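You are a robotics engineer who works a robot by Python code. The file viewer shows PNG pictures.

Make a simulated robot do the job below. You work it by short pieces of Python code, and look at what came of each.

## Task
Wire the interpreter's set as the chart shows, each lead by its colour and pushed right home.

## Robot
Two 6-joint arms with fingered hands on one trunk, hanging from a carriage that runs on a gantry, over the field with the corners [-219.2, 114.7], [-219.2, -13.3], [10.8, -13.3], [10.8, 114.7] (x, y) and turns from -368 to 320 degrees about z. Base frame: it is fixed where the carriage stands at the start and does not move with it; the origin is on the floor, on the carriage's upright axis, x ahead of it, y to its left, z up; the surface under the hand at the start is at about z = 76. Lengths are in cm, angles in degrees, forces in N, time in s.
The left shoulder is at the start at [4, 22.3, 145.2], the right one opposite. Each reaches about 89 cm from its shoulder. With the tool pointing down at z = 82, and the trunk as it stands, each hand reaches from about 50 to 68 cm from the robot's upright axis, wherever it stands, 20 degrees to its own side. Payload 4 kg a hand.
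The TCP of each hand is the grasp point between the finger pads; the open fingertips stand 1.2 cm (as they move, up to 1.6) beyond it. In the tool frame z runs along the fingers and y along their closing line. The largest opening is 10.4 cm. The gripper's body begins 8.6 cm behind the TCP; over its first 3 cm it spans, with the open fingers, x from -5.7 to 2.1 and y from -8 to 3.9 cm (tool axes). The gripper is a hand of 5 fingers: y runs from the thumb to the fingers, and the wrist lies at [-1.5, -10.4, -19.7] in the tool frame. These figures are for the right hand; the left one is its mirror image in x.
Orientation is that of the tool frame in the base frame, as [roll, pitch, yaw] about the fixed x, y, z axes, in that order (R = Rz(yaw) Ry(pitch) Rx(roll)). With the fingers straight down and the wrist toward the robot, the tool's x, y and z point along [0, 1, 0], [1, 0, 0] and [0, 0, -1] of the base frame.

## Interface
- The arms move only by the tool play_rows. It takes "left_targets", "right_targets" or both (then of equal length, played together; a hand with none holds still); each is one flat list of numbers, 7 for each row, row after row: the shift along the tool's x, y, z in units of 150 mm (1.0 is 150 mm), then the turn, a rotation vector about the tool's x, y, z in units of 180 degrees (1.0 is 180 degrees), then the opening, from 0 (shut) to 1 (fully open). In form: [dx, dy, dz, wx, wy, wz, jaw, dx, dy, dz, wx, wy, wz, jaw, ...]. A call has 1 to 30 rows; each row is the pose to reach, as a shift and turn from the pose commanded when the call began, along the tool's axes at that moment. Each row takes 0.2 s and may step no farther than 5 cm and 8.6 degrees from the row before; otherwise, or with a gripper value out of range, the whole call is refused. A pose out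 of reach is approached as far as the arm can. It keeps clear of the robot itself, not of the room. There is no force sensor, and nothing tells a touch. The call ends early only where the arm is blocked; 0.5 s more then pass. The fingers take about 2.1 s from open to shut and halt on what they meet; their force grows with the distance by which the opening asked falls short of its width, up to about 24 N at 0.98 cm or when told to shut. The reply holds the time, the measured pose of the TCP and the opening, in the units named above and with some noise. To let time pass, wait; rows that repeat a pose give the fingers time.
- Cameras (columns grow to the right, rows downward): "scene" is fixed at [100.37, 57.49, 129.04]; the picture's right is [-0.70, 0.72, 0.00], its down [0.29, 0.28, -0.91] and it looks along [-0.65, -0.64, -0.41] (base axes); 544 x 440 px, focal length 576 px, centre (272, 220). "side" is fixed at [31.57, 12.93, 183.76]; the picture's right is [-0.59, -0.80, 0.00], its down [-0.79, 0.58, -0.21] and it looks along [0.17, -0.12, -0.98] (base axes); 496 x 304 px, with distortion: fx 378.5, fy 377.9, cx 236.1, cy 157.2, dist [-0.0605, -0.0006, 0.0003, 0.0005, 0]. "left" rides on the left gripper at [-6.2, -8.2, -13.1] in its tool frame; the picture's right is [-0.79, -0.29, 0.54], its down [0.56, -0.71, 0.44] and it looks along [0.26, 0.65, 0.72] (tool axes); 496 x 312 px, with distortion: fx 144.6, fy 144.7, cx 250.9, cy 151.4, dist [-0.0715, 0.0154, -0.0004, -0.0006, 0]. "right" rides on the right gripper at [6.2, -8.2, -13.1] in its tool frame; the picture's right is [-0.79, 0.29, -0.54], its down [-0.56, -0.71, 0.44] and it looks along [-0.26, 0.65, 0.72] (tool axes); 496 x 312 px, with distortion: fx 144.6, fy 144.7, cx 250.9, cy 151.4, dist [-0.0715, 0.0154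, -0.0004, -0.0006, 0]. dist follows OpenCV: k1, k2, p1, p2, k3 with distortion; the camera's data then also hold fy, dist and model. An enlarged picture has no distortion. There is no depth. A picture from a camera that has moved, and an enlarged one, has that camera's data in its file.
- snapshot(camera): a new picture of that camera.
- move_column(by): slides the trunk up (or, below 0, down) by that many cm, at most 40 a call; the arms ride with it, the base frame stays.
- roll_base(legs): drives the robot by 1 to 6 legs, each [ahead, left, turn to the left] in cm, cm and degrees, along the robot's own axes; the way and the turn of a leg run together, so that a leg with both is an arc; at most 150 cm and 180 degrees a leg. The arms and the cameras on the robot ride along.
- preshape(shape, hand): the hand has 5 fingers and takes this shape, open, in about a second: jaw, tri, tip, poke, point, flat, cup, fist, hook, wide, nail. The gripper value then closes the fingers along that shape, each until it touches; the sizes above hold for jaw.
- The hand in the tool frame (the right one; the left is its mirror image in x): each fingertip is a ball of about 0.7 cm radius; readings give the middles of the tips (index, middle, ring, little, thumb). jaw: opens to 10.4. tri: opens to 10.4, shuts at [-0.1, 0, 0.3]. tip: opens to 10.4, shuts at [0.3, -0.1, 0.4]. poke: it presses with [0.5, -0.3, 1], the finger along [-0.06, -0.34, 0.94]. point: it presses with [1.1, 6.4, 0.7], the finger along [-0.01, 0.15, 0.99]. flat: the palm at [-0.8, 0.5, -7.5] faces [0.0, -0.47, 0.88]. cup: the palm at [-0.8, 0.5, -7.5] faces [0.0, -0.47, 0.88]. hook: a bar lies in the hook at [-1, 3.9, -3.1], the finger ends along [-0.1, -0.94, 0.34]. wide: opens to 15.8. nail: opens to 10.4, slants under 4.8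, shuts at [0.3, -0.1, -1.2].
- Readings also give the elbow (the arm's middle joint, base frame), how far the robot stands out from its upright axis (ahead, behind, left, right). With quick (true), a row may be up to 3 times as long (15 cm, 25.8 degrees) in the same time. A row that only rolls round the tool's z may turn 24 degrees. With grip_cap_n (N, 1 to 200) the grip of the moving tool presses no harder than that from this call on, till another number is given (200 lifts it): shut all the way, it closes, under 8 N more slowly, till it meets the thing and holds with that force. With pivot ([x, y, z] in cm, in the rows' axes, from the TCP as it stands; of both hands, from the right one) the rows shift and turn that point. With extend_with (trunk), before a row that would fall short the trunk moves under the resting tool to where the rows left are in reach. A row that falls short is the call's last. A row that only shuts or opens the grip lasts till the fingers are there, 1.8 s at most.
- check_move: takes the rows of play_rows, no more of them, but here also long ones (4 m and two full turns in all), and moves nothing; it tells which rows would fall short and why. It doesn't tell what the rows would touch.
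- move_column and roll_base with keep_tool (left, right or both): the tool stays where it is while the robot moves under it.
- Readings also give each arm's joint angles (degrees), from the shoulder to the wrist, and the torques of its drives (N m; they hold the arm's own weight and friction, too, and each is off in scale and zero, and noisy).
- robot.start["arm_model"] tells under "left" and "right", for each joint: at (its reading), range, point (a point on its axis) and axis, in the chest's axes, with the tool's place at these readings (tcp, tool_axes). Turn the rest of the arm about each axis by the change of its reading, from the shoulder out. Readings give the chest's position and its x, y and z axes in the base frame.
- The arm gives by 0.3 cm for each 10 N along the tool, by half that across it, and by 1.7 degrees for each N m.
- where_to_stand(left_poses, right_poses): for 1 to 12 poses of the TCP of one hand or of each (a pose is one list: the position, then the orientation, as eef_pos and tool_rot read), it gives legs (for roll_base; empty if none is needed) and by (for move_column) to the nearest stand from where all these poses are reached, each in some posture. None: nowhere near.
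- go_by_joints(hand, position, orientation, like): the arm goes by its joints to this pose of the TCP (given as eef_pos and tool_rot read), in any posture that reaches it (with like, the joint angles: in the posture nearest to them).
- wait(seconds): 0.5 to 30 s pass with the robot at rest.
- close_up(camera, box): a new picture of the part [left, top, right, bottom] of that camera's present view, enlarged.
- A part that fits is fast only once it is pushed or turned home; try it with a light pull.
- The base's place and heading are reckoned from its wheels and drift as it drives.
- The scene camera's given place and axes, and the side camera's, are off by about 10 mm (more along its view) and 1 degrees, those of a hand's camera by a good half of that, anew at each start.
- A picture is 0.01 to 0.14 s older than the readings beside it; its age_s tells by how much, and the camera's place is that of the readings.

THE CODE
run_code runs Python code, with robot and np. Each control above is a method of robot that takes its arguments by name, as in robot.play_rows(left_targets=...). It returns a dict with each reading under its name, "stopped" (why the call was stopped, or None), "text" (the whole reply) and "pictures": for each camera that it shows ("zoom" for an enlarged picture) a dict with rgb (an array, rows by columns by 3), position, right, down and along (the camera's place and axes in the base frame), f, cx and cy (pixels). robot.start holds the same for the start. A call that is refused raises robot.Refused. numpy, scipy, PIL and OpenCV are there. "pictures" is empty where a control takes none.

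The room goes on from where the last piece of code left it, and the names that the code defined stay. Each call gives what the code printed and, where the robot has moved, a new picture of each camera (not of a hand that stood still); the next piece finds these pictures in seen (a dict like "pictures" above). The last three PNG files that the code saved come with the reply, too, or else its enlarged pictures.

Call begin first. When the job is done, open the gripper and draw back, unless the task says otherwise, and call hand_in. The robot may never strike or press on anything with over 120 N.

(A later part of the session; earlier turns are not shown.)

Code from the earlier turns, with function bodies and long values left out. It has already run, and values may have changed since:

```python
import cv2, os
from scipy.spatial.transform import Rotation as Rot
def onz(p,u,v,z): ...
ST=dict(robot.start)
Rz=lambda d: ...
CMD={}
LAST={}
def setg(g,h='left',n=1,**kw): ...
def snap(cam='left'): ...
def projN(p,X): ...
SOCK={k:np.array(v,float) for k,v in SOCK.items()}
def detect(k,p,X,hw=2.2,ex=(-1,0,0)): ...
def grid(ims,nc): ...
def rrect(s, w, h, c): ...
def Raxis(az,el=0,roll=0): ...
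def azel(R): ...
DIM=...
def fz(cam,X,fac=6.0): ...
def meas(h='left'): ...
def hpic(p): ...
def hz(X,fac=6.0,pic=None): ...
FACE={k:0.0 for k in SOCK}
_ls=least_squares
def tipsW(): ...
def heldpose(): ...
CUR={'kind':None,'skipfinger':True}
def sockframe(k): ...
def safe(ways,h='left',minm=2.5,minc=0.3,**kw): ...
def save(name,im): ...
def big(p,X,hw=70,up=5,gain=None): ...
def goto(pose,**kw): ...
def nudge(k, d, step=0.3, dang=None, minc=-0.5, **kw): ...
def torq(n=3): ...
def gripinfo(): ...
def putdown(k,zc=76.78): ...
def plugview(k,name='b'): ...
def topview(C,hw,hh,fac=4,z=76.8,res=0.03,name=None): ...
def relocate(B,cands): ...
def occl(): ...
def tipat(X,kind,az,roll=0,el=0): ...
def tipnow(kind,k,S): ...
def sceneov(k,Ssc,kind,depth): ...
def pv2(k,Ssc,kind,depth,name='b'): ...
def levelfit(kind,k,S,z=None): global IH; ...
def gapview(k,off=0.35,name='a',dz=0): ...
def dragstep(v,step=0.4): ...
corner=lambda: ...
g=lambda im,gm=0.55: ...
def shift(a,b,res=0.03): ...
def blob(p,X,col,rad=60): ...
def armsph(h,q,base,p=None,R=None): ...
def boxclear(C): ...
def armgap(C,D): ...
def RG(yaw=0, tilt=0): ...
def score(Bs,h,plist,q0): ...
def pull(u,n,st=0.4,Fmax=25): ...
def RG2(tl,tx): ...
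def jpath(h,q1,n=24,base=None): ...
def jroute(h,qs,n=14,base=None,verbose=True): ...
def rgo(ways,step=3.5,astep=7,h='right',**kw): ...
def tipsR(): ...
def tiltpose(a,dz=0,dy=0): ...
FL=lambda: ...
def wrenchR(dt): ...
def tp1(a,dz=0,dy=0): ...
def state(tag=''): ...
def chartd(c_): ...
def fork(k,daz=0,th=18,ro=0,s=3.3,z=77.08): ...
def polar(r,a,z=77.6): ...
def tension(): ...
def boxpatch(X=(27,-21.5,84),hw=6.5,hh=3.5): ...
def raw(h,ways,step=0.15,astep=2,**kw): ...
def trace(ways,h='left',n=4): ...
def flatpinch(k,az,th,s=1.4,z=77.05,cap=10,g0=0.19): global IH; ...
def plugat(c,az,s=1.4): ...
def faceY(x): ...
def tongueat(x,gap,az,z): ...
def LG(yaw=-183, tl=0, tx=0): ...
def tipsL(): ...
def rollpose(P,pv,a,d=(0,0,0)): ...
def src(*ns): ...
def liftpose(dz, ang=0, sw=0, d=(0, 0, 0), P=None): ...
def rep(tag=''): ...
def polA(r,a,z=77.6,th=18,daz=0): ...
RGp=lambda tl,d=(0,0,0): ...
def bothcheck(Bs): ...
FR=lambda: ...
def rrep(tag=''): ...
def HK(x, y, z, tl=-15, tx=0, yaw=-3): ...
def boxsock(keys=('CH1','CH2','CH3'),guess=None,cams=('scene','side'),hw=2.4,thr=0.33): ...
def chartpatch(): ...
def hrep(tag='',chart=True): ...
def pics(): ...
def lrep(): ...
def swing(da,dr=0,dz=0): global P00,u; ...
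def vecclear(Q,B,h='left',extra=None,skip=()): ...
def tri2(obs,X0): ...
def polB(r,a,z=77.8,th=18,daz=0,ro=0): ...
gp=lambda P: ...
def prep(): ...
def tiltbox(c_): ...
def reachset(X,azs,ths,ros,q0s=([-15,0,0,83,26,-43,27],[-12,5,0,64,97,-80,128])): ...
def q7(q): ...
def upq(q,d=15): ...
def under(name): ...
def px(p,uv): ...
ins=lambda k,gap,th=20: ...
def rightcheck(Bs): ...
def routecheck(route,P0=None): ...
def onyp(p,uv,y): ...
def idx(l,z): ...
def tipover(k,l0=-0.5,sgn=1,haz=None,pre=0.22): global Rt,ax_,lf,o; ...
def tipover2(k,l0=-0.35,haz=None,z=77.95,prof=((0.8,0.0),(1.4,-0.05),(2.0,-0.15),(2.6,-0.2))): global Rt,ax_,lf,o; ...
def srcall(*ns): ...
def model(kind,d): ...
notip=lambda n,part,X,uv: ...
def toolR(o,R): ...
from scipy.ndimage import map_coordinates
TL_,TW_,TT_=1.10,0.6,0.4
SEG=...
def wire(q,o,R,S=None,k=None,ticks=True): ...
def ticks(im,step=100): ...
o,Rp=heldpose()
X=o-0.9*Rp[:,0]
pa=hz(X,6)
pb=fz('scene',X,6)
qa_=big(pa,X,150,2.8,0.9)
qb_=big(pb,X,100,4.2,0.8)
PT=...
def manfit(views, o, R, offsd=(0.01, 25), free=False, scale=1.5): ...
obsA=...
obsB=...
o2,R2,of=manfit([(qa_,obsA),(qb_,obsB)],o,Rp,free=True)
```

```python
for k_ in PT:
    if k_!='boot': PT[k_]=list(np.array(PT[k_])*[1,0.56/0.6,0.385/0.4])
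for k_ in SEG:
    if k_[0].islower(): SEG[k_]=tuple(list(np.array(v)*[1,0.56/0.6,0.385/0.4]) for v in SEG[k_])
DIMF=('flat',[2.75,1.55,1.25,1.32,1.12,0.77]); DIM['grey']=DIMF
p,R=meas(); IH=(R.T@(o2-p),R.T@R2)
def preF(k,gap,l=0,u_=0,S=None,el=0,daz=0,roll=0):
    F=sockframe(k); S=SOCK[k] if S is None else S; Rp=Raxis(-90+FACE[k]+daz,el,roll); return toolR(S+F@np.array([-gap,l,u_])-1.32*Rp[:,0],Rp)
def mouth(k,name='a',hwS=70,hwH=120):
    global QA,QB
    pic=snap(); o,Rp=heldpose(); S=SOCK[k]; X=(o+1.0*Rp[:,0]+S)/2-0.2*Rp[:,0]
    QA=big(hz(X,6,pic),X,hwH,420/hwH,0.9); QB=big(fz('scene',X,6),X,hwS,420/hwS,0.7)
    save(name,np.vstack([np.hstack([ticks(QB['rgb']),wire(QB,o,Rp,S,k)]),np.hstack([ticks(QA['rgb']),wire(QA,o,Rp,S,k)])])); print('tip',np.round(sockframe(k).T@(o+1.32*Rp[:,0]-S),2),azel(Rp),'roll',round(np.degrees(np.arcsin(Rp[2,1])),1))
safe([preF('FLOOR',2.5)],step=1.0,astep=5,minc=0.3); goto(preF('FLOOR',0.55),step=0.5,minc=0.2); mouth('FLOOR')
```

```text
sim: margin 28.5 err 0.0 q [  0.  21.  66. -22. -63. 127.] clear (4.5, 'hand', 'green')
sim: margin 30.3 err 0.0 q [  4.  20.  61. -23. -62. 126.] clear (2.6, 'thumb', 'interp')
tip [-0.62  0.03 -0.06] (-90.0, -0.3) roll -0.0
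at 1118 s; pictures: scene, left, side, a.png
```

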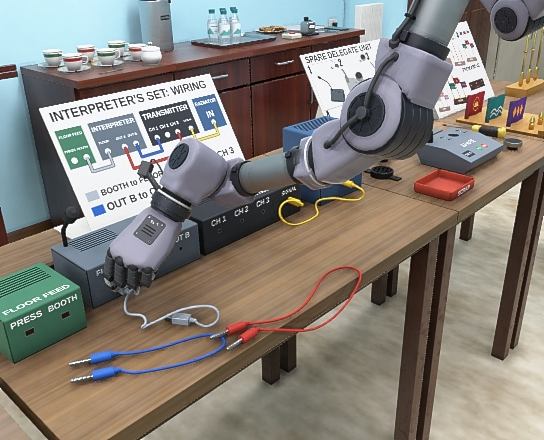

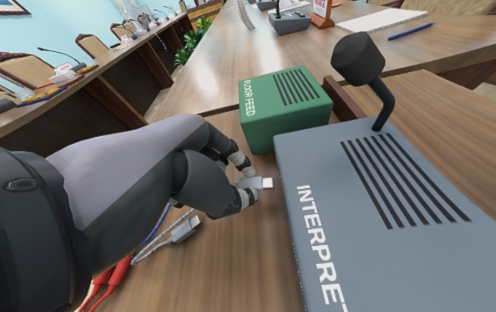

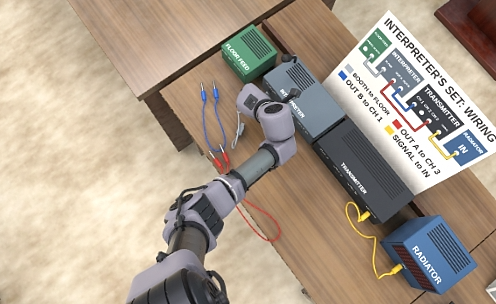

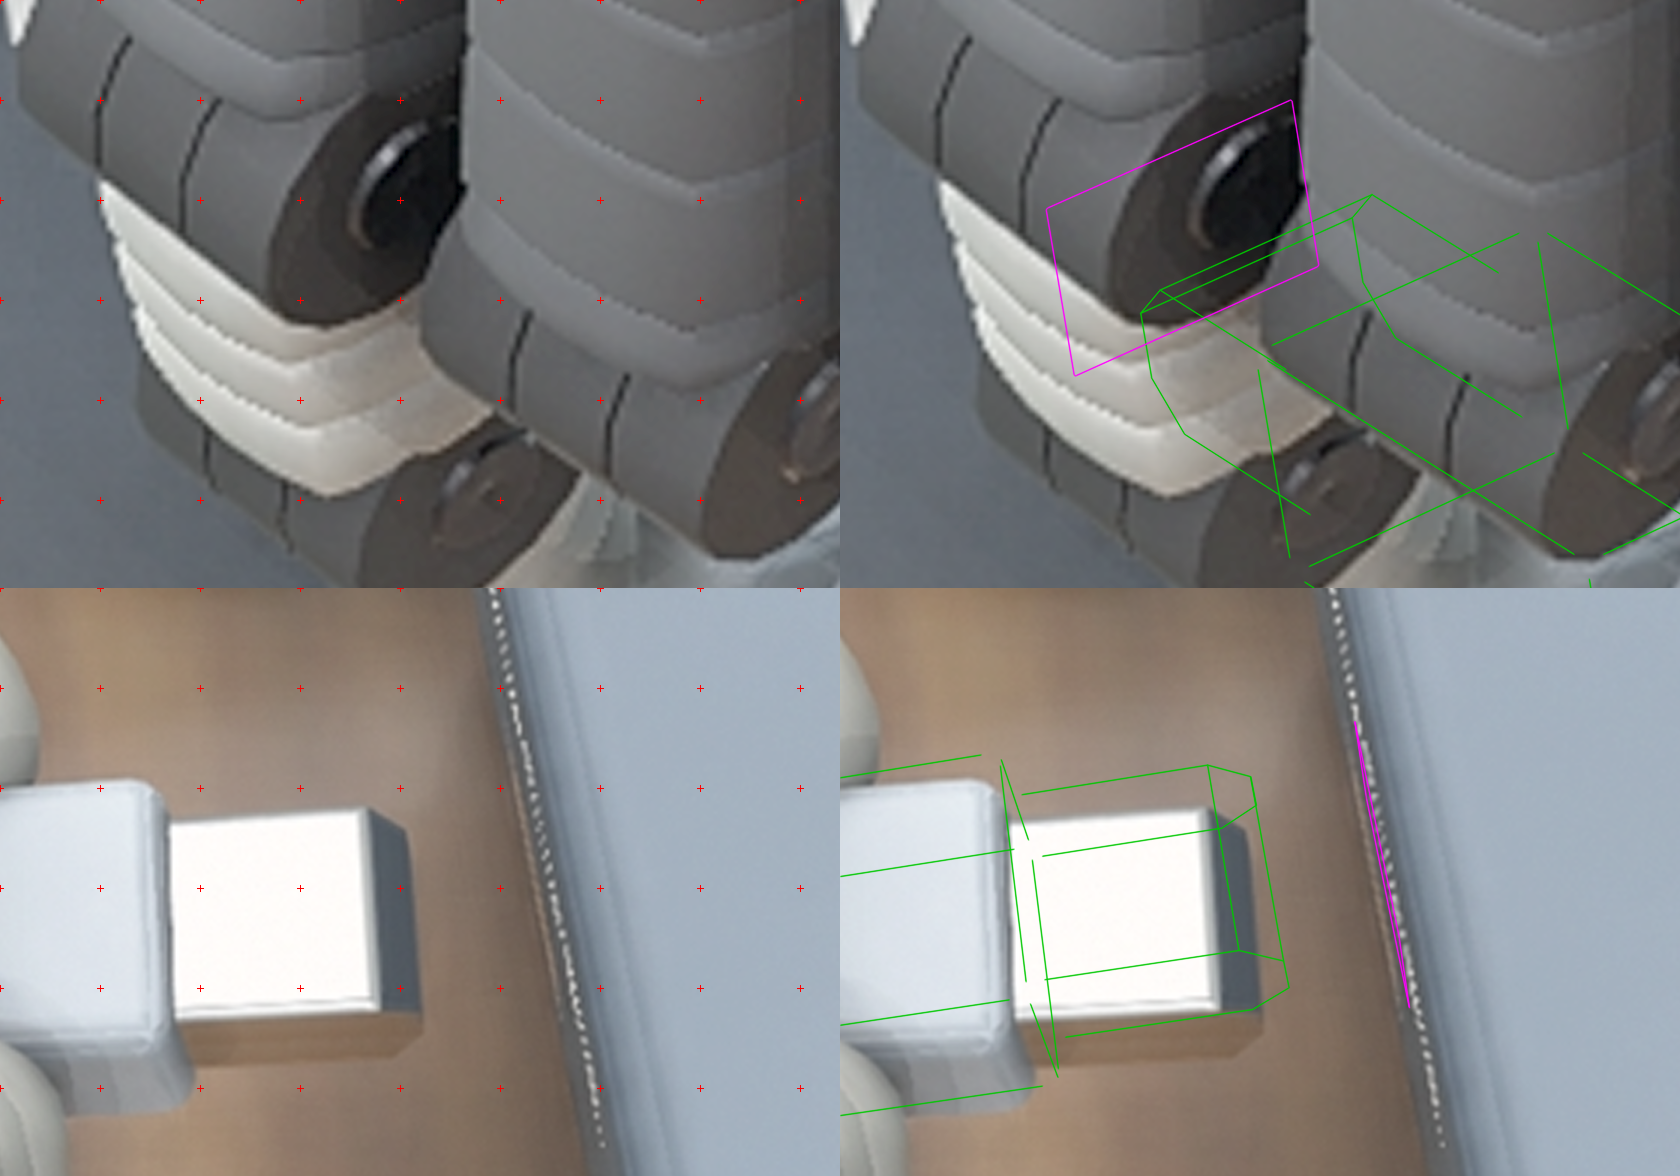

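```python
HSEG=['tl','tr','tf','br','nt','cl','cr','cr2','LT','RB','Tr']
def gradim(q):
    a=cv2.GaussianBlur(q['rgb'].astype(np.float32),(0,0),0.9); return cv2.Sobel(a,cv2.CV_32F,1,0)/8,cv2.Sobel(a,cv2.CV_32F,0,1)/8
def segpts(names,n=None):
    P=[];Tn=[];L=[]
    for nm in names:
        a,b=map(np.array,SEG[nm]); m=max(2,int(np.linalg.norm(b-a)/0.09))
        for t in (np.arange(m)+0.5)/m: P.append(a+(b-a)*t); Tn.append((b-a)/np.linalg.norm(b-a)); L.append(nm)
    return np.array(P),np.array(Tn),L
def gresp(G_,uv,nrm):
    gx=np.stack([map_coordinates(G_[0][...,c],[uv[...,1],uv[...,0]],order=1) for c in range(3)],-1); gy=np.stack([map_coordinates(G_[1][...,c],[uv[...,1],uv[...,0]],order=1) for c in range(3)],-1)
    return np.linalg.norm(gx*nrm[...,0:1]+gy*nrm[...,1:2],axis=-1)
def edgefit(views,o,R,sp=(.15,.15,.04),sr=(2,2,6),piv=-1.25,coarse=True):
    # views: (camera, segment names, offset sd in px); turns about the grip point
    D=[]
    for q,names,osd in views:
        P,Tn,L=segpts(names); uv=projN(q,o+P@R.T); k=np.array([not CUR['occ'](q,u) or l[0].islower() and osd<0.1 for u,l in zip(uv,L)]); D.append((q,gradim(q),P[k],Tn[k],osd))
    c0=o+piv*R[:,0]
    def un(x): RR=R@Rot.from_rotvec(np.radians(x[3:6])).as_matrix(); return c0+R@x[:3]-piv*RR[:,0],RR
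    def geo(n,x):
        q,G_,P,Tn,_=D[n]; oo,RR=un(x); uv=projN(q,oo+P@RR.T); t=projN(q,oo+(P+0.01*Tn)@RR.T)-uv; t/=np.linalg.norm(t,axis=1)[:,None]; return uv+x[6+2*n:8+2*n],np.c_[-t[:,1],t[:,0]]
    x=np.zeros(6+2*len(D)); sd=np.r_[sp,sr,np.repeat([d[4] for d in D],2)]
    if coarse:
        best=(-1,x)
        for dx in np.arange(-0.3,0.31,0.04):
            for dy in np.arange(-0.24,0.25,0.04):
                for yw in np.arange(-8,8.1,2):
                    y=x.copy(); y[0],y[1],y[5]=dx,dy,yw; uv,nr=geo(0,y); s=np.sqrt(gresp(D[0][1],uv,nr)).mean()
                    if s>best[0]: best=(s,y)
        x=best[1]
    for rad in (4,3,2,1.5):
        M=[]
        for n in range(len(D)):
            uv,nr=geo(n,x); ts=np.arange(-rad,rad+0.01,0.25)*(1 if n==0 or rad<4 else 2); r_=gresp(D[n][1],uv[:,None]+ts[None,:,None]*nr[:,None],np.repeat(nr[:,None],len(ts),1)); j=r_.argmax(1); m=r_.max(1)
            M.append((uv+ts[j][:,None]*nr,nr,np.clip(m/8,0,1)*((j>0)&(j<len(ts)-1))))
        def res(x): return np.r_[np.concatenate([w*((geo(n,x)[0]-Q_)*nr).sum(1)/0.8 for n,(Q_,nr,w) in enumerate(M)]),x/sd*2]
        s=_ls(res,x,loss='soft_l1',x_scale=np.minimum(sd,1)); x=s.x
    oo,RR=un(x); print('edgefit d',np.round(x[:6],2),'offs',np.round(x[8:],1),'pts',[int((m[2]>0.4).sum()) for m in M],'rms',round(float(np.sqrt(np.mean(s.fun**2))),2)); return oo,RR,x[6:]
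def seeF(k=None,scene=False,coarse=True,name='a',**kw):
    global IH
    pic=snap(); CUR['occ']=occl(); o,Rp=heldpose(); X=o-0.3*Rp[:,0]; qa=hz(X,6,pic); views=[(qa,HSEG,1e-3)]
    if scene: qb=fz('scene',X,6); views.append((qb,['tl','tr','tf','bl','nl','cl','cl2','LB'],4.))
    o2,R2,of=edgefit(views,o,Rp,coarse=coarse,**kw); p,R=meas(); IH=(R.T@(o2-p),R.T@R2)
    ims=[wire(big(qa,X,140,2.6,0.9),o2,R2,SOCK[k] if k else None,k)]
    if scene: ims.append(wire(big(dict(qb,cx=qb['cx']+of[2],cy=qb['cy']+of[3]),X,100,3.64,0.8),o2,R2,SOCK[k] if k else None,k))
    out='azel %s roll %.1f'%(azel(R2),np.degrees(np.arcsin(R2[2,1])))
    if k:
        out+=' tip %s'%np.round(sockframe(k).T@(o2+1.32*R2[:,0]-SOCK[k]),2); P=hpic(pic); d=P['position']-SOCK[k]
        if -d@sockframe(k)[:,0]/np.linalg.norm(d)>0.08:
            ps=hz(SOCK[k],6,pic); s,uv,im,_=detect(k,ps,SOCK[k],1.5,Rz(FACE[k])@[-1,0,0]); LAST['sobs']=(ps,uv,s); ims.append(cv2.resize(im,(ims[0].shape[0],)*2))
            out+=' | socket seen %.2f, at its height %s'%(s,np.round(sockframe(k).T@(onz(ps,*uv,SOCK[k][2])-SOCK[k]),2))
    print(out); h=min(i.shape[0] for i in ims); save(name,np.hstack([i[:h] for i in ims]))
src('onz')
nudge('FLOOR',[-3.4,0,0],step=0.8); setg(0.0,n=2,grip_cap_n=24); seeF('FLOOR'); gripinfo()
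```

```text
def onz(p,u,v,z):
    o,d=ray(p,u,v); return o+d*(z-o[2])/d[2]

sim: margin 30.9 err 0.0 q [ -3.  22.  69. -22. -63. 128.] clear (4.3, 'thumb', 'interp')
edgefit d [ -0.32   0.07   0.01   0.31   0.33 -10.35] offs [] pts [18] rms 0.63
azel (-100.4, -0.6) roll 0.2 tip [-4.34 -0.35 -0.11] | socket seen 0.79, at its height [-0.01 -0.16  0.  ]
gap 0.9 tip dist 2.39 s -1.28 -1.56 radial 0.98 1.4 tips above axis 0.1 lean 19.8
at 1120 s; pictures: scene, left, side, a.png
```

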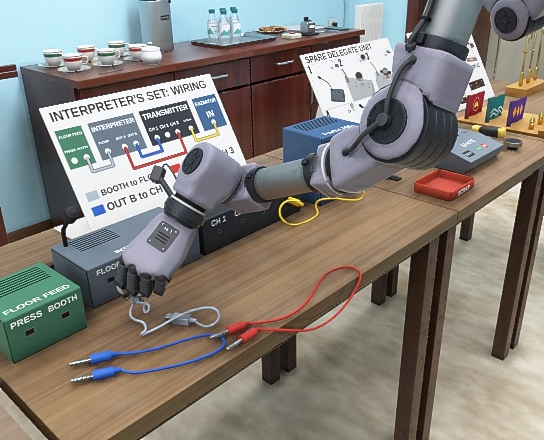

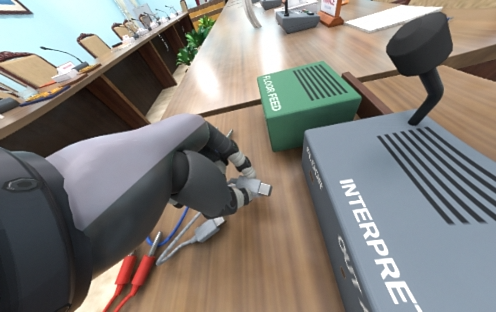

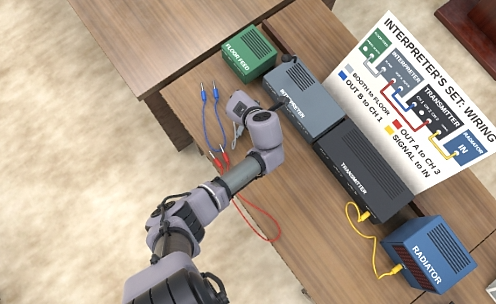

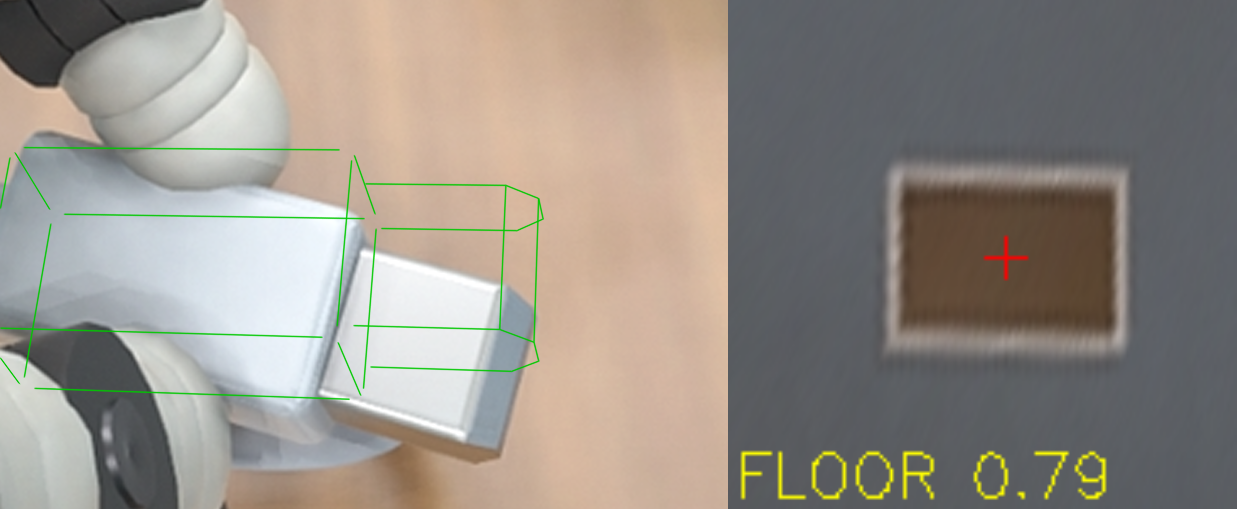

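```python
print(ST['left_fingertips'][0],ST['left_fingertips'][4]); setg(0.0,n=2,grip_cap_n=10); snap(); print(ST['left_fingertips'][0],ST['left_fingertips'][4],ST['left_finger_gap'])
o,Rp=heldpose(); X=o-0.9*Rp[:,0]; qa_=big(hz(X,6),X,150,2.8,0.9); qb_=big(fz('scene',X,6),X,150,2.8,0.8)
save('a',np.hstack([ticks(qa_['rgb']),ticks(qb_['rgb'])])); save('b',fz('scene',[58,-8,78],2.6)['rgb'])
```

```text
[-0.54, 1.02, 0.38] [0.73, -0.99, 0.18]
[-0.59, 1.22, 0.4] [-0.06, -1.25, 0.3] 0.89
at 1121 s; pictures: scene, side, a.png, b.png
```

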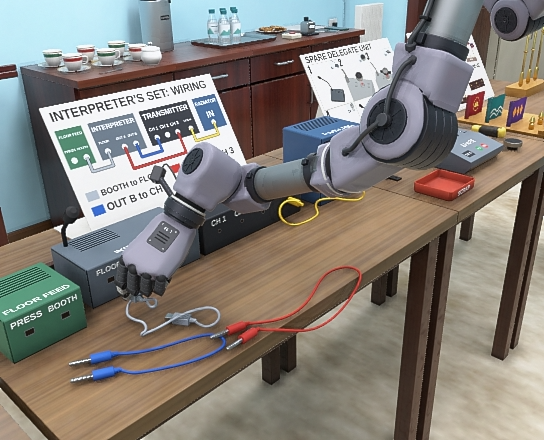

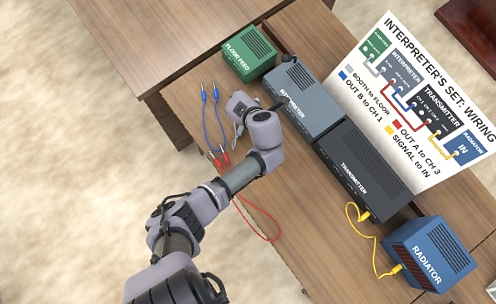

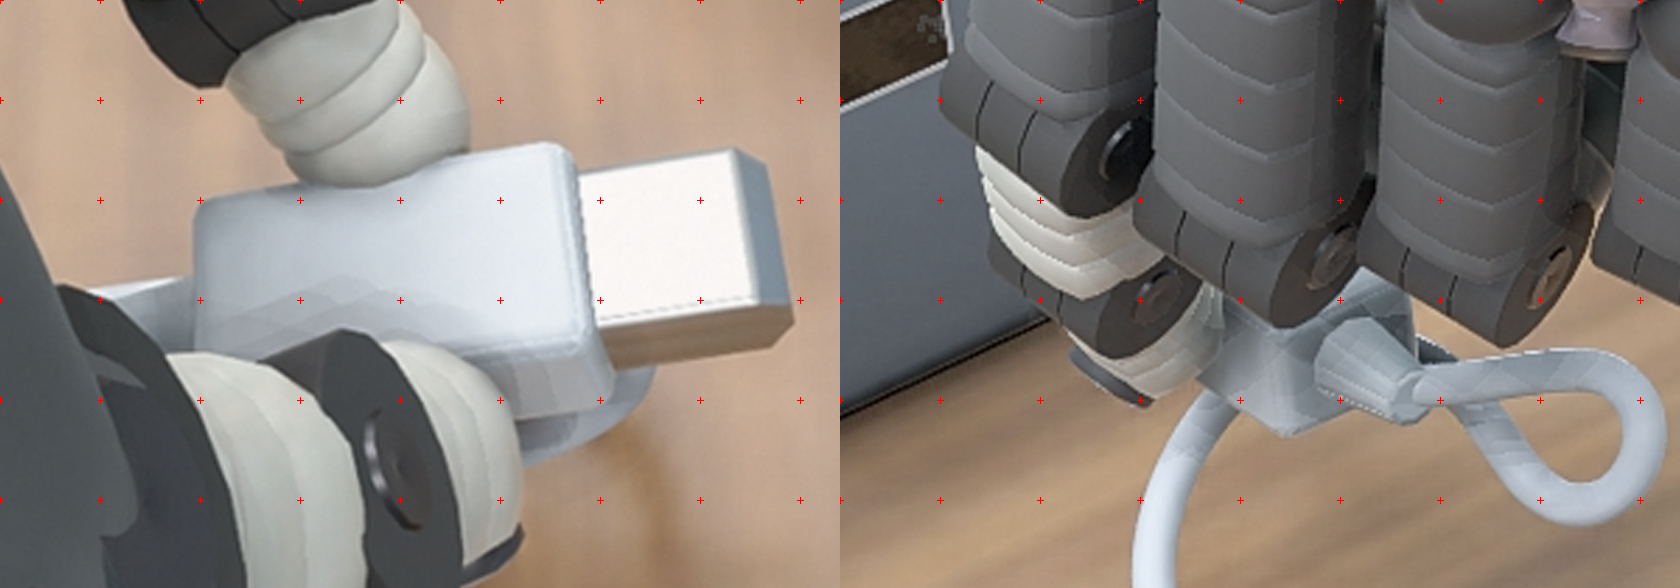

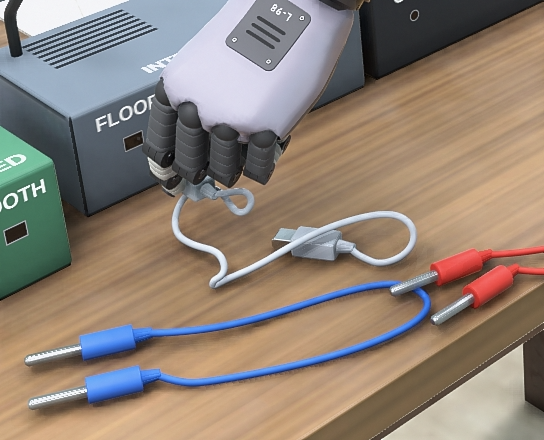

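```python
obsA=[('TFL',(733,150)),('TFR',(757,303)),('NTL',(767,166)),('NTR',(790,306)),('NBR',(794,322)),('BFR',(772,346)),('tl',(582,176)),('tr',(600,324)),('br',(615,368)),('LT',(212,199)),('LT',(540,143)),('RB',(530,418)),('RB',(600,408)),('Tr',(195,260)),('Tr',(196,330))]
p,R=meas(); o_,R_=p+R@np.array([-1.2,-0.3,0.95]),Raxis(-90)
o3,R3,_=manfit([(qa_,obsA)],o_,R_); mid=tipsW().mean(0); print('tips mid in plug frame',np.round(R3.T@(mid-o3),2))
IH=(R.T@(o3-p),R.T@R3); seeF('FLOOR',sp=(.15,.15,.1)); o3,R3=heldpose(); print(np.round(R3.T@(tipsW().mean(0)-o3),2))
```

```text
o [ 60.4  -13.81  80.03] azel (-90.3, 0.6) roll 0.5 offs [0. 0.] dims [ 0. -0. -0.] rms 2.4 sd [0.01 0.02 0.05 0.76 1.06 0.52]
tips mid in plug frame [-1.37 -0.05  0.25]
edgefit d [-0.01 -0.05  0.11  1.1   0.55 -0.11] offs [] pts [79] rms 0.56
azel (-90.4, 0.0) roll 1.6 tip [-3.99 -0.03 -0.07] | socket seen 0.79, at its height [-0.01 -0.16  0.  ]
[-1.36  0.01  0.15]
at 1121 s; pictures: a.png
```

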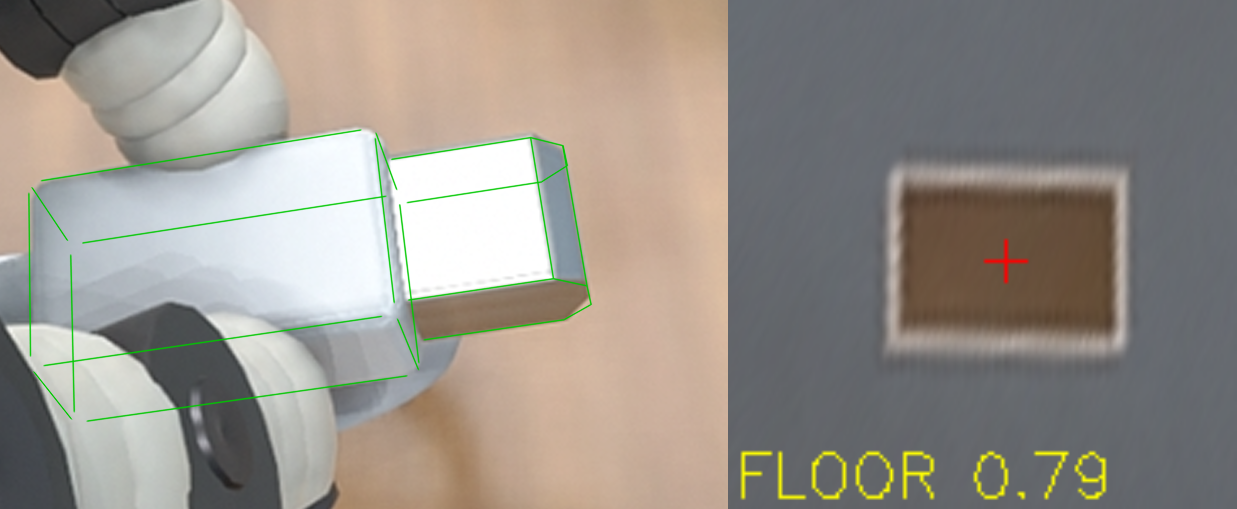

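```python
def relsolve(k,plugobs,qb):
    # socket (depth,left,up) in the hand's frame, from the hand camera's ray and the scene picture's plug-to-socket offset
    o,Rp=heldpose(); F=sockframe(k); ps,uv,s=LAST['sobs']; pb=fz('scene',SOCK[k],6); s2,uv2,im,_=detect(k,pb,SOCK[k],1.5,Rz(FACE[k])@[-1,0,0])
    def res(x):
        S=SOCK[k]+F@x[:3]; d=x[3:5]; dd=d[0]*qb['right']+d[1]*qb['down']; r=list((projN(ps,S)-uv)/0.7)+list((projN(pb,S+dd)-uv2)/0.5)
        for nm,u in plugobs:
            if nm in PT: r+=list((projN(qb,o+dd+Rp@PT[nm])-u)/4)
            else:
                a,b=projN(qb,o+dd+np.array(SEG[nm])@Rp.T); t=(b-a)/np.linalg.norm(b-a); r.append((np.array(u)-a)@[-t[1],t[0]]/3)
        return np.r_[r,x[:3]/0.3]
    s=_ls(res,np.zeros(5)); print('socket offset',np.round(s.x[:3],2),'scene shift',np.round(s.x[3:],2),'res',np.round(s.fun,1),round(s2,2))
    dd=s.x[3]*qb['right']+s.x[4]*qb['down']; return SOCK[k]+F@s.x[:3],dd
S1,dd=relsolve('FLOOR',[('LB',(362,381)),('LB',(435,428)),('Br',(470,428)),('Br',(510,408)),('boot',(572,392))],qb_)
o,Rp=heldpose(); save('a',wire(qb_,o+dd,Rp,S1+dd,'FLOOR'))
```

```text
socket offset [ 0.01 -0.13 -0.04] scene shift [-0.1   0.02] res [ 0.5 -1.   1.   0.4  0.2  0.6 -1.2 -0.7 -1.   0.2  0.  -0.4 -0.1] 0.88
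at 1121 s; pictures: a.png
```

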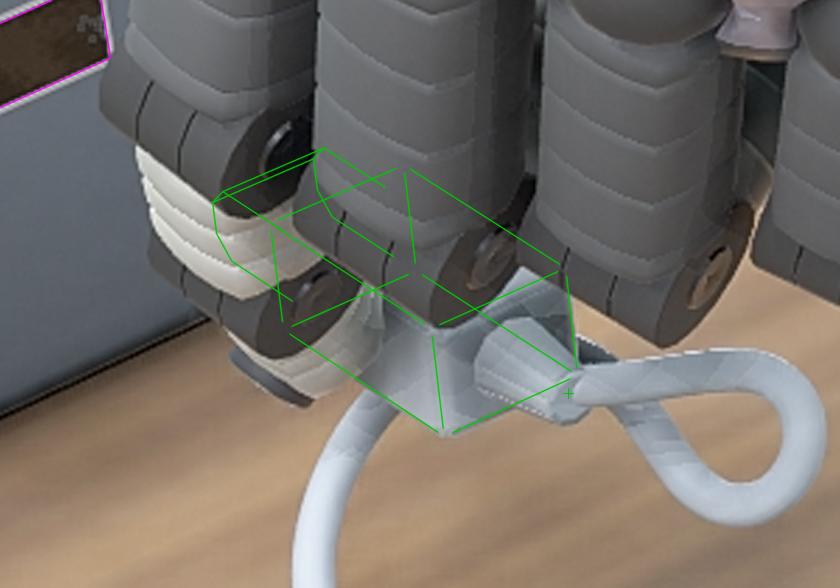

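```python
S1=SOCK['FLOOR']+sockframe('FLOOR')@[0.01,-0.11,-0.08]
def trim(k,S,gap,n=2):
    for i in range(n):
        t=[]
        for j in range(3): snap(); o,Rp=heldpose(); t.append(sockframe(k).T@(o+1.32*Rp[:,0]-S))
        e=np.array([-gap,0,0])-np.mean(t,0); print('err',np.round(e,2),end=' ')
        if np.abs(e[1:]).max()<0.035: break
        p,R=CMD['left']; raw('left',[(p+sockframe(k)@(e*[0.5,1,1]),R)],step=0.3)
    print()
safe([preF('FLOOR',1.2,S=S1)],step=0.7,minc=0.2); seeF(name='b'); safe([preF('FLOOR',0.45,S=S1)],step=0.4,minc=0.2); trim('FLOOR',S1,0.45)
T0=torq(1); ims=[]
def mpic(k,S): ims.append(big(hz(S-sockframe(k)[:,0]*0.8,6),S-sockframe(k)[:,0]*0.8,150,1.6,0.9)['rgb'])
def feed(k,S,steps,Fmax=6,**kw):
    for d in steps:
        p,R=CMD['left']; F=sockframe(k); raw('left',[(p+F[:,0]*d,R)],step=0.12,**kw); mpic(k,S); o,Rp=heldpose(); f=F.T@FL(); lag=F.T@(meas()[0]-CMD['left'][0])
        print('tip',np.round(F.T@(o+DIM[CUR['kind']][1][3 if CUR['kind']=='grey' else 2]*Rp[:,0]-S),2),'lag',np.round(lag,2),'F',np.round(f,1),ST['left_fingertips'][0],ST['left_fingertips'][4])
        if f[0]>Fmax: break
CUR['kind']='grey'; mpic('FLOOR',S1); feed('FLOOR',S1,[0.3,0.25,0.25,0.25,0.2])
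save('a',grid(ims,3))
```

```text
sim: margin 31.0 err 0.0 q [  3.  21.  63. -20. -63. 125.] clear (3.2, 'thumb', 'interp')
edgefit d [-0.03 -0.    0.01  0.35  1.49 -0.62] offs [] pts [79] rms 0.55
azel (-90.4, -1.4) roll 0.3
sim: margin 30.8 err 0.01 q [  4.  21.  62. -21. -61. 127.] clear (2.5, 'thumb', 'interp')
err [-0.09 -0.08  0.02] err [0.04 0.03 0.05] 
tip [-0.27 -0.05  0.08] lag [-0.1  -0.01  0.01] F [-1.4 -0.8  2.6] [-0.6, 1.1, 0.4] [0.25, -1.28, 0.3]
tip [-0.03  0.07  0.13] lag [-0.11  0.11  0.07] F [ 1.3  1.7 -0.9] [-0.6, 1.1, 0.4] [0.12, -1.29, 0.35]
tip [0.27 0.04 0.03] lag [-0.06  0.08 -0.04] F [ 0.7 -1.1  0.2] [-0.6, 1.1, 0.4] [0.12, -1.29, 0.35]
tip [0.53 0.   0.17] lag [-0.05  0.04  0.11] F [ 3.6 -1.  -1.2] [-0.63, 1.16, 0.44] [0.18, -1.23, 0.32]
tip [0.47 0.14 0.07] lag [-0.31  0.18  0.01] F [ 7.3  0.6 -4.8] [-0.63, 1.16, 0.44] [0.18, -1.23, 0.32]
at 1129 s; pictures: scene, left, side, b.png, a.png
```

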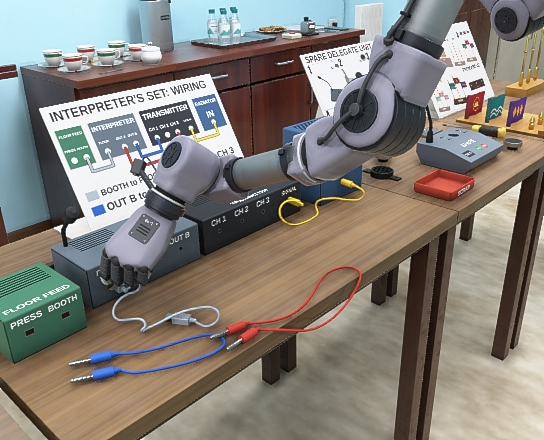

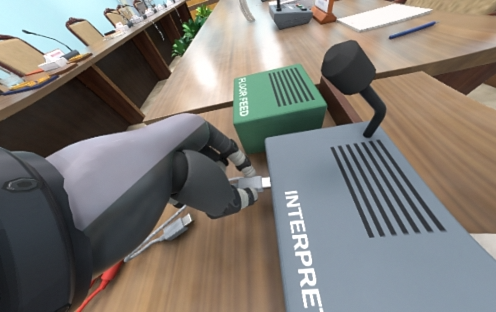

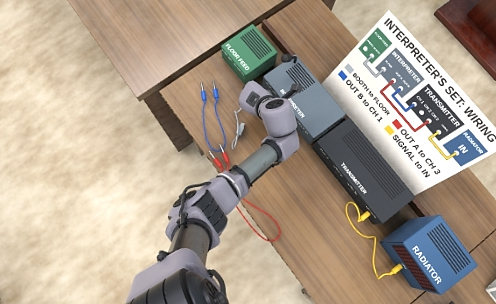

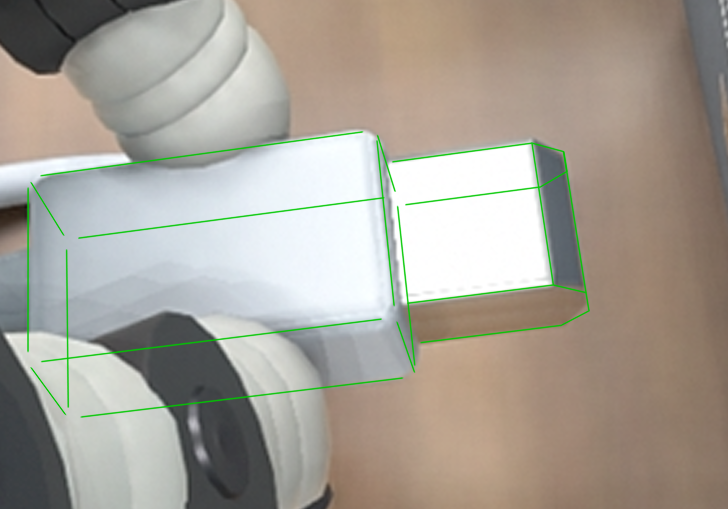

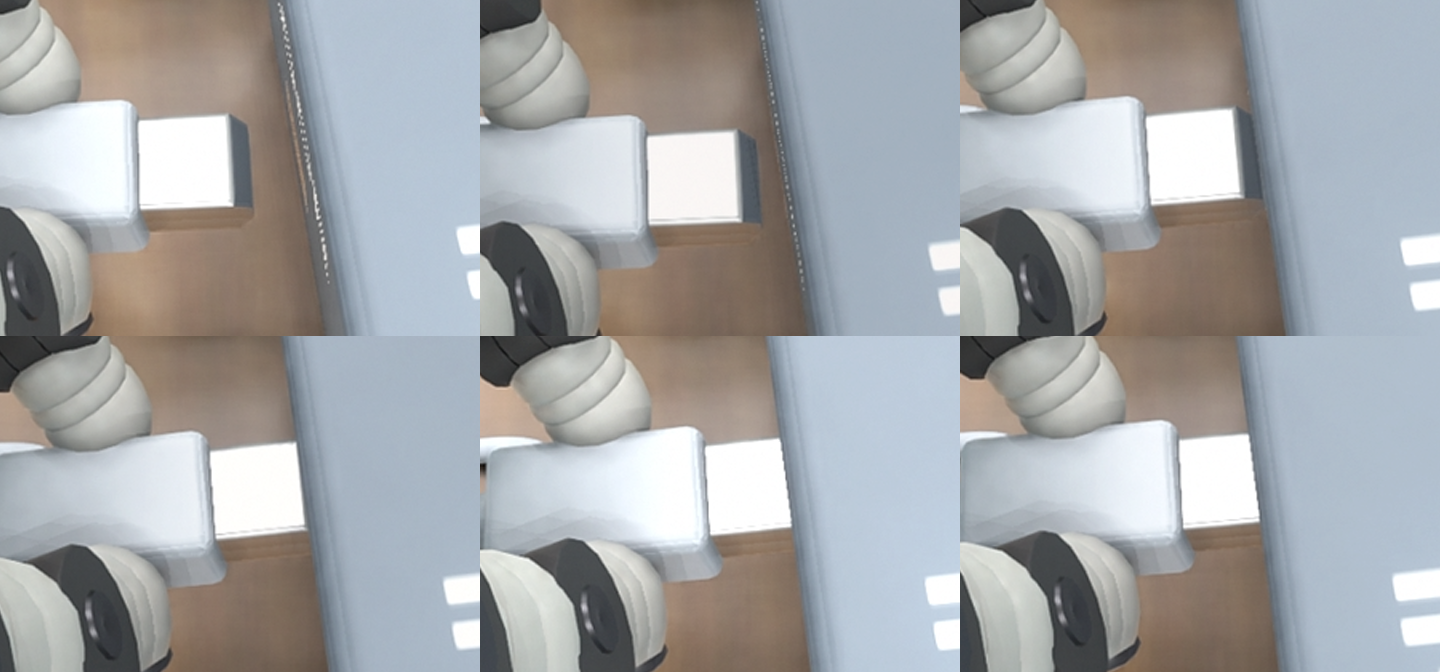

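```python
ims=[]
def step_(k,S,d,**kw):
    p,R=CMD['left']; F=sockframe(k); raw('left',[(p+F@np.array(d,float),R)],step=0.12,**kw); mpic(k,S); o,Rp=heldpose(); f=F.T@FL(); lag=F.T@(meas()[0]-CMD['left'][0])
    print(d,'tip',np.round(F.T@(o+DIM[CUR['kind']][1][3 if CUR['kind']=='grey' else 2]*Rp[:,0]-S),2),'lag',np.round(lag,2),'F',np.round(f,1),ST['left_fingertips'][0],ST['left_fingertips'][4]); return f
step_('FLOOR',S1,[0,0,0.1],grip_cap_n=14); step_('FLOOR',S1,[0.12,0,0.05]); step_('FLOOR',S1,[0.12,0,0]); step_('FLOOR',S1,[0.12,0,0])
save('a',grid(ims,2)); o,Rp=heldpose(); X=o-1.5*Rp[:,0]; qb_=big(fz('scene',X,6),X,150,2.8,0.8); save('b',wire(qb_,o+dd,Rp))
```

```text
[0, 0, 0.1] tip [0.57 0.02 0.13] lag [-0.21  0.06 -0.03] F [ 5.3 -1.  -1.8] [-0.63, 1.16, 0.44] [0.21, -1.11, 0.25]
[0.12, 0, 0.05] tip [0.6  0.08 0.29] lag [-0.3   0.12  0.08] F [ 6.3 -0.9 -2.9] [-0.63, 1.16, 0.44] [0.21, -1.11, 0.25]
[0.12, 0, 0] tip [0.89 0.09 0.25] lag [-0.13  0.14  0.04] F [ 5.9 -0.  -1.4] [-0.63, 1.16, 0.44] [0.21, -1.11, 0.25]
[0.12, 0, 0] tip [0.95 0.05 0.11] lag [-0.18  0.09 -0.1 ] F [ 4.8 -2.3  0.1] [-0.63, 1.16, 0.44] [0.21, -1.11, 0.25]
at 1131 s; pictures: scene, left, side, a.png, b.png
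```

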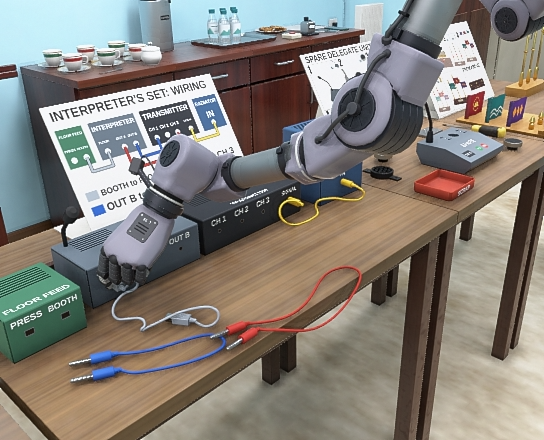

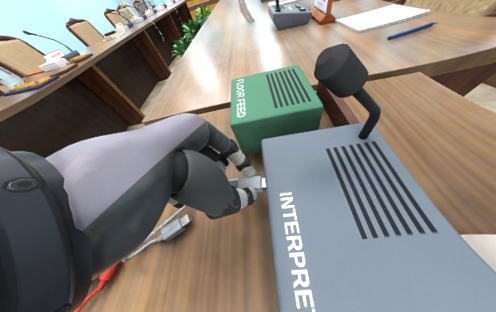

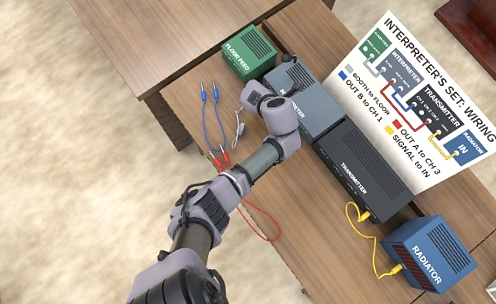

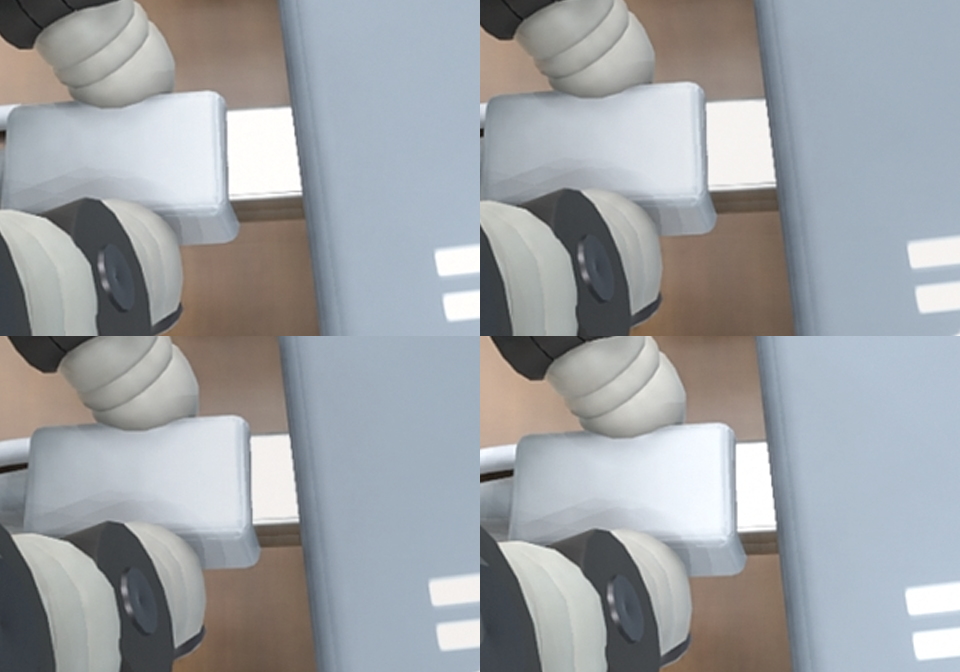

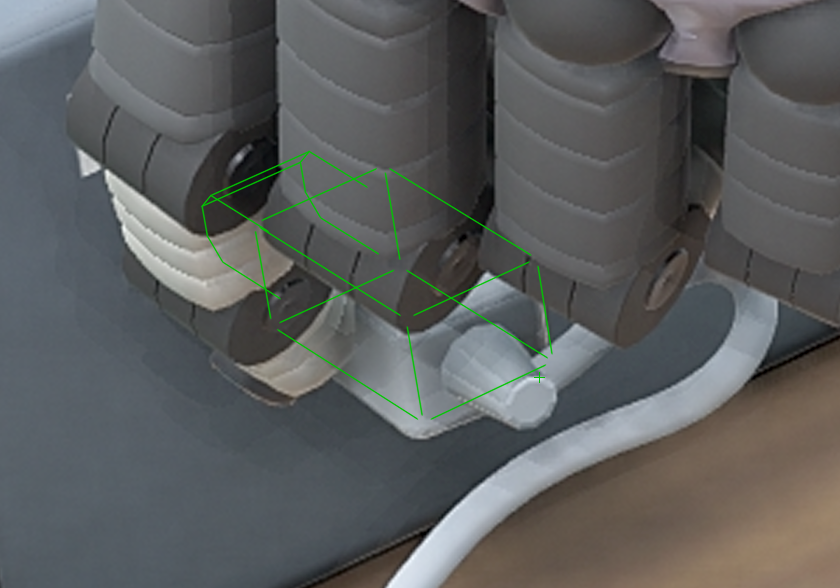

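```python
ims=[]
for i in range(7):
    f=step_('FLOOR',S1,[0.14,-0.01,0.01],grip_cap_n=18 if i<2 else 24)
    if f[0]>17: break
save('a',grid(ims,3))
```

```text
[0.14, -0.01, 0.01] tip [0.97 0.06 0.13] lag [-0.31  0.11 -0.09] F [ 6.8 -0.6 -1.1] [-0.63, 1.16, 0.44] [0.21, -1.11, 0.25]
[0.14, -0.01, 0.01] tip [0.82 0.07 0.17] lag [-0.59  0.13 -0.05] F [ 8.5 -0.9 -2.9] [-0.63, 1.16, 0.44] [0.21, -1.11, 0.25]
[0.14, -0.01, 0.01] tip [1.05 0.08 0.21] lag [-0.5   0.14 -0.01] F [ 9.7 -2.1 -1.9] [-0.63, 1.16, 0.44] [0.26, -1.02, 0.2]
[0.14, -0.01, 0.01] tip [1.07 0.2  0.22] lag [-0.62  0.27 -0.01] F [12.7 -1.4 -4.4] [-0.63, 1.16, 0.44] [0.26, -1.02, 0.2]
[0.14, -0.01, 0.01] tip [ 1.21 -0.06  0.11] lag [-0.63  0.02 -0.13] F [12.7 -0.8 -2.3] [-0.63, 1.16, 0.44] [0.26, -1.02, 0.2]
[0.14, -0.01, 0.01] tip [1.14 0.19 0.18] lag [-0.83  0.29 -0.06] F [14.  -0.7 -4.7] [-0.63, 1.16, 0.44] [0.26, -1.02, 0.2]
[0.14, -0.01, 0.01] tip [1.21 0.19 0.05] lag [-0.9   0.29 -0.2 ] F [16.1 -1.4 -4.4] [-0.63, 1.16, 0.44] [0.26, -1.02, 0.2]
at 1135 s; pictures: scene, left, side, a.png
```

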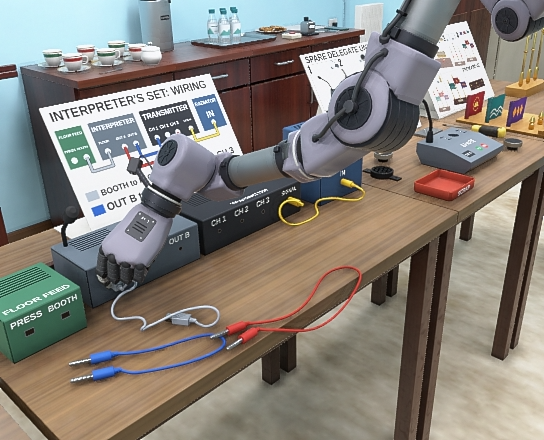

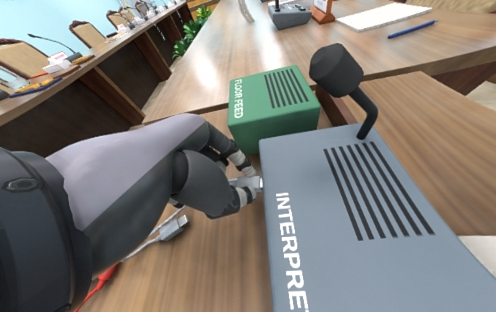

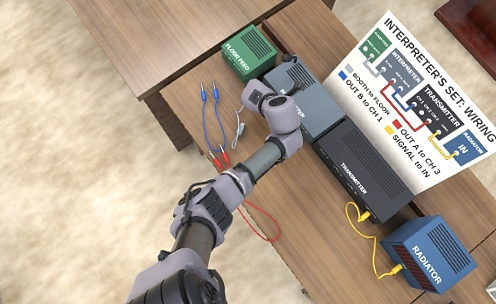

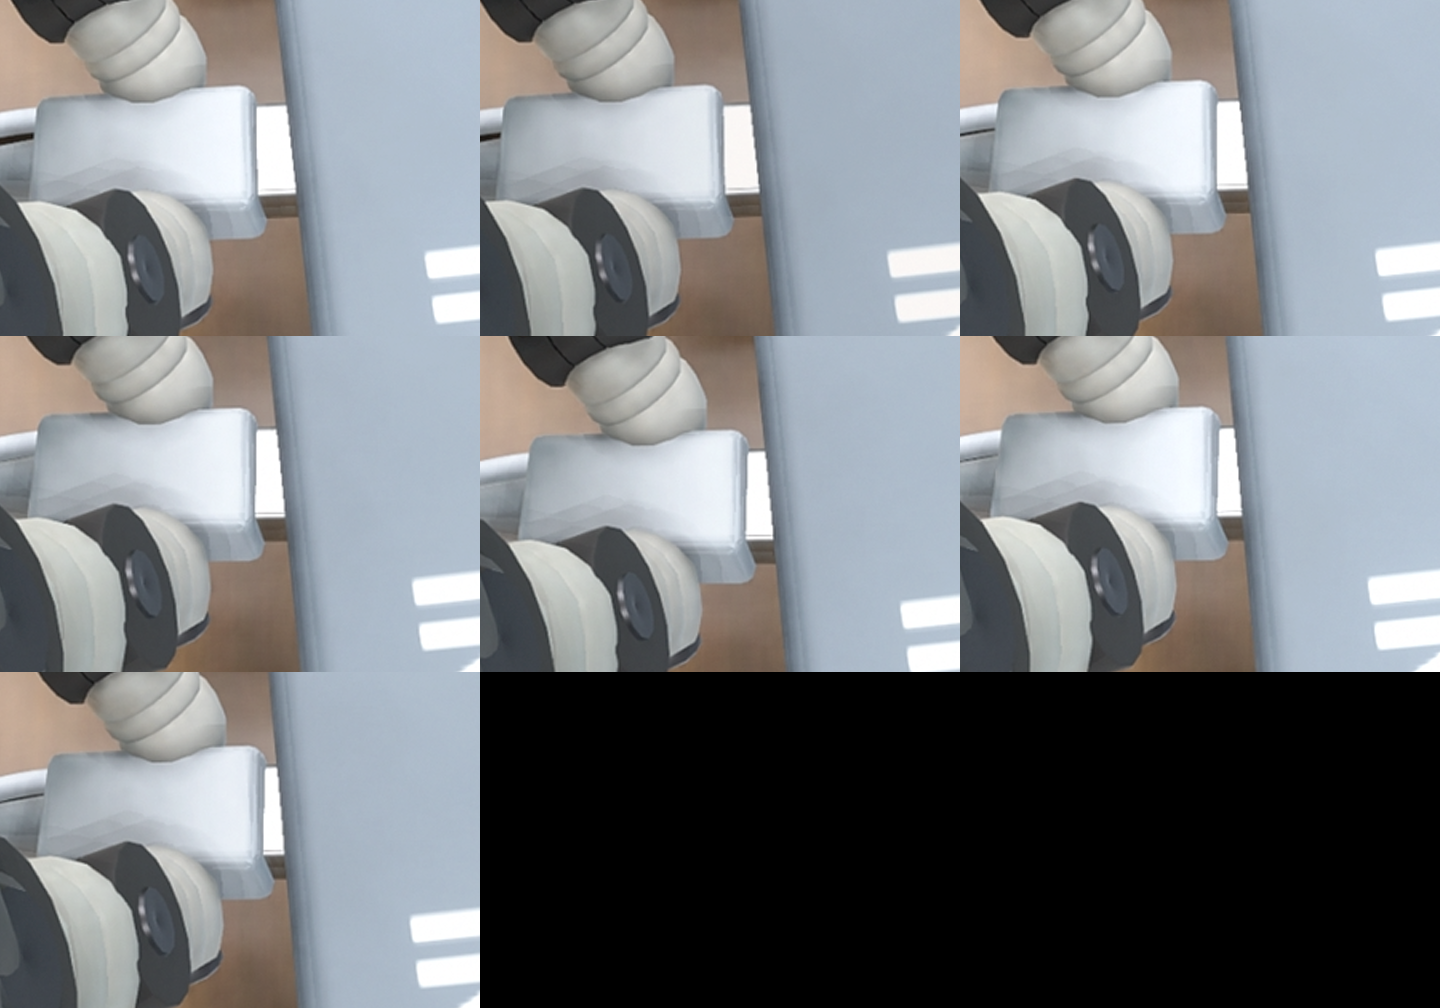

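```python
ims=[]; sc=[]
def spic():
    X=S1-sockframe('FLOOR')[:,0]*2.3; q=big(fz('scene',X,6),X,90,2.6,0.8); sc.append(wire(q,S1+dd-sockframe('FLOOR')[:,0]*0.35,sockframe('FLOOR')))
spic()
for d in ([0,-0.12,0.05],[0,-0.12,0.05],[0,-0.08,0.03]):
    f=step_('FLOOR',S1,d); spic()
save('a',grid(ims,3)); save('b',grid(sc,2))
```

```text
[0, -0.12, 0.05] tip [1.52 0.04 0.26] lag [-0.6   0.27 -0.04] F [13.8  0.8 -5.9] [-0.63, 1.16, 0.44] [0.08, -1.12, 0.21]
[0, -0.12, 0.05] tip [ 1.63 -0.15  0.26] lag [-0.48  0.2  -0.1 ] F [12.8 -1.7 -4.4] [-0.63, 1.16, 0.44] [0.05, -1.07, 0.38]
[0, -0.08, 0.03] tip [ 1.63 -0.17  0.27] lag [-0.49  0.25 -0.12] F [ 9.7 -3.  -0.8] [-0.63, 1.16, 0.44] [-0.06, -1.05, 0.26]
at 1137 s; pictures: scene, left, side, a.png, b.png
```

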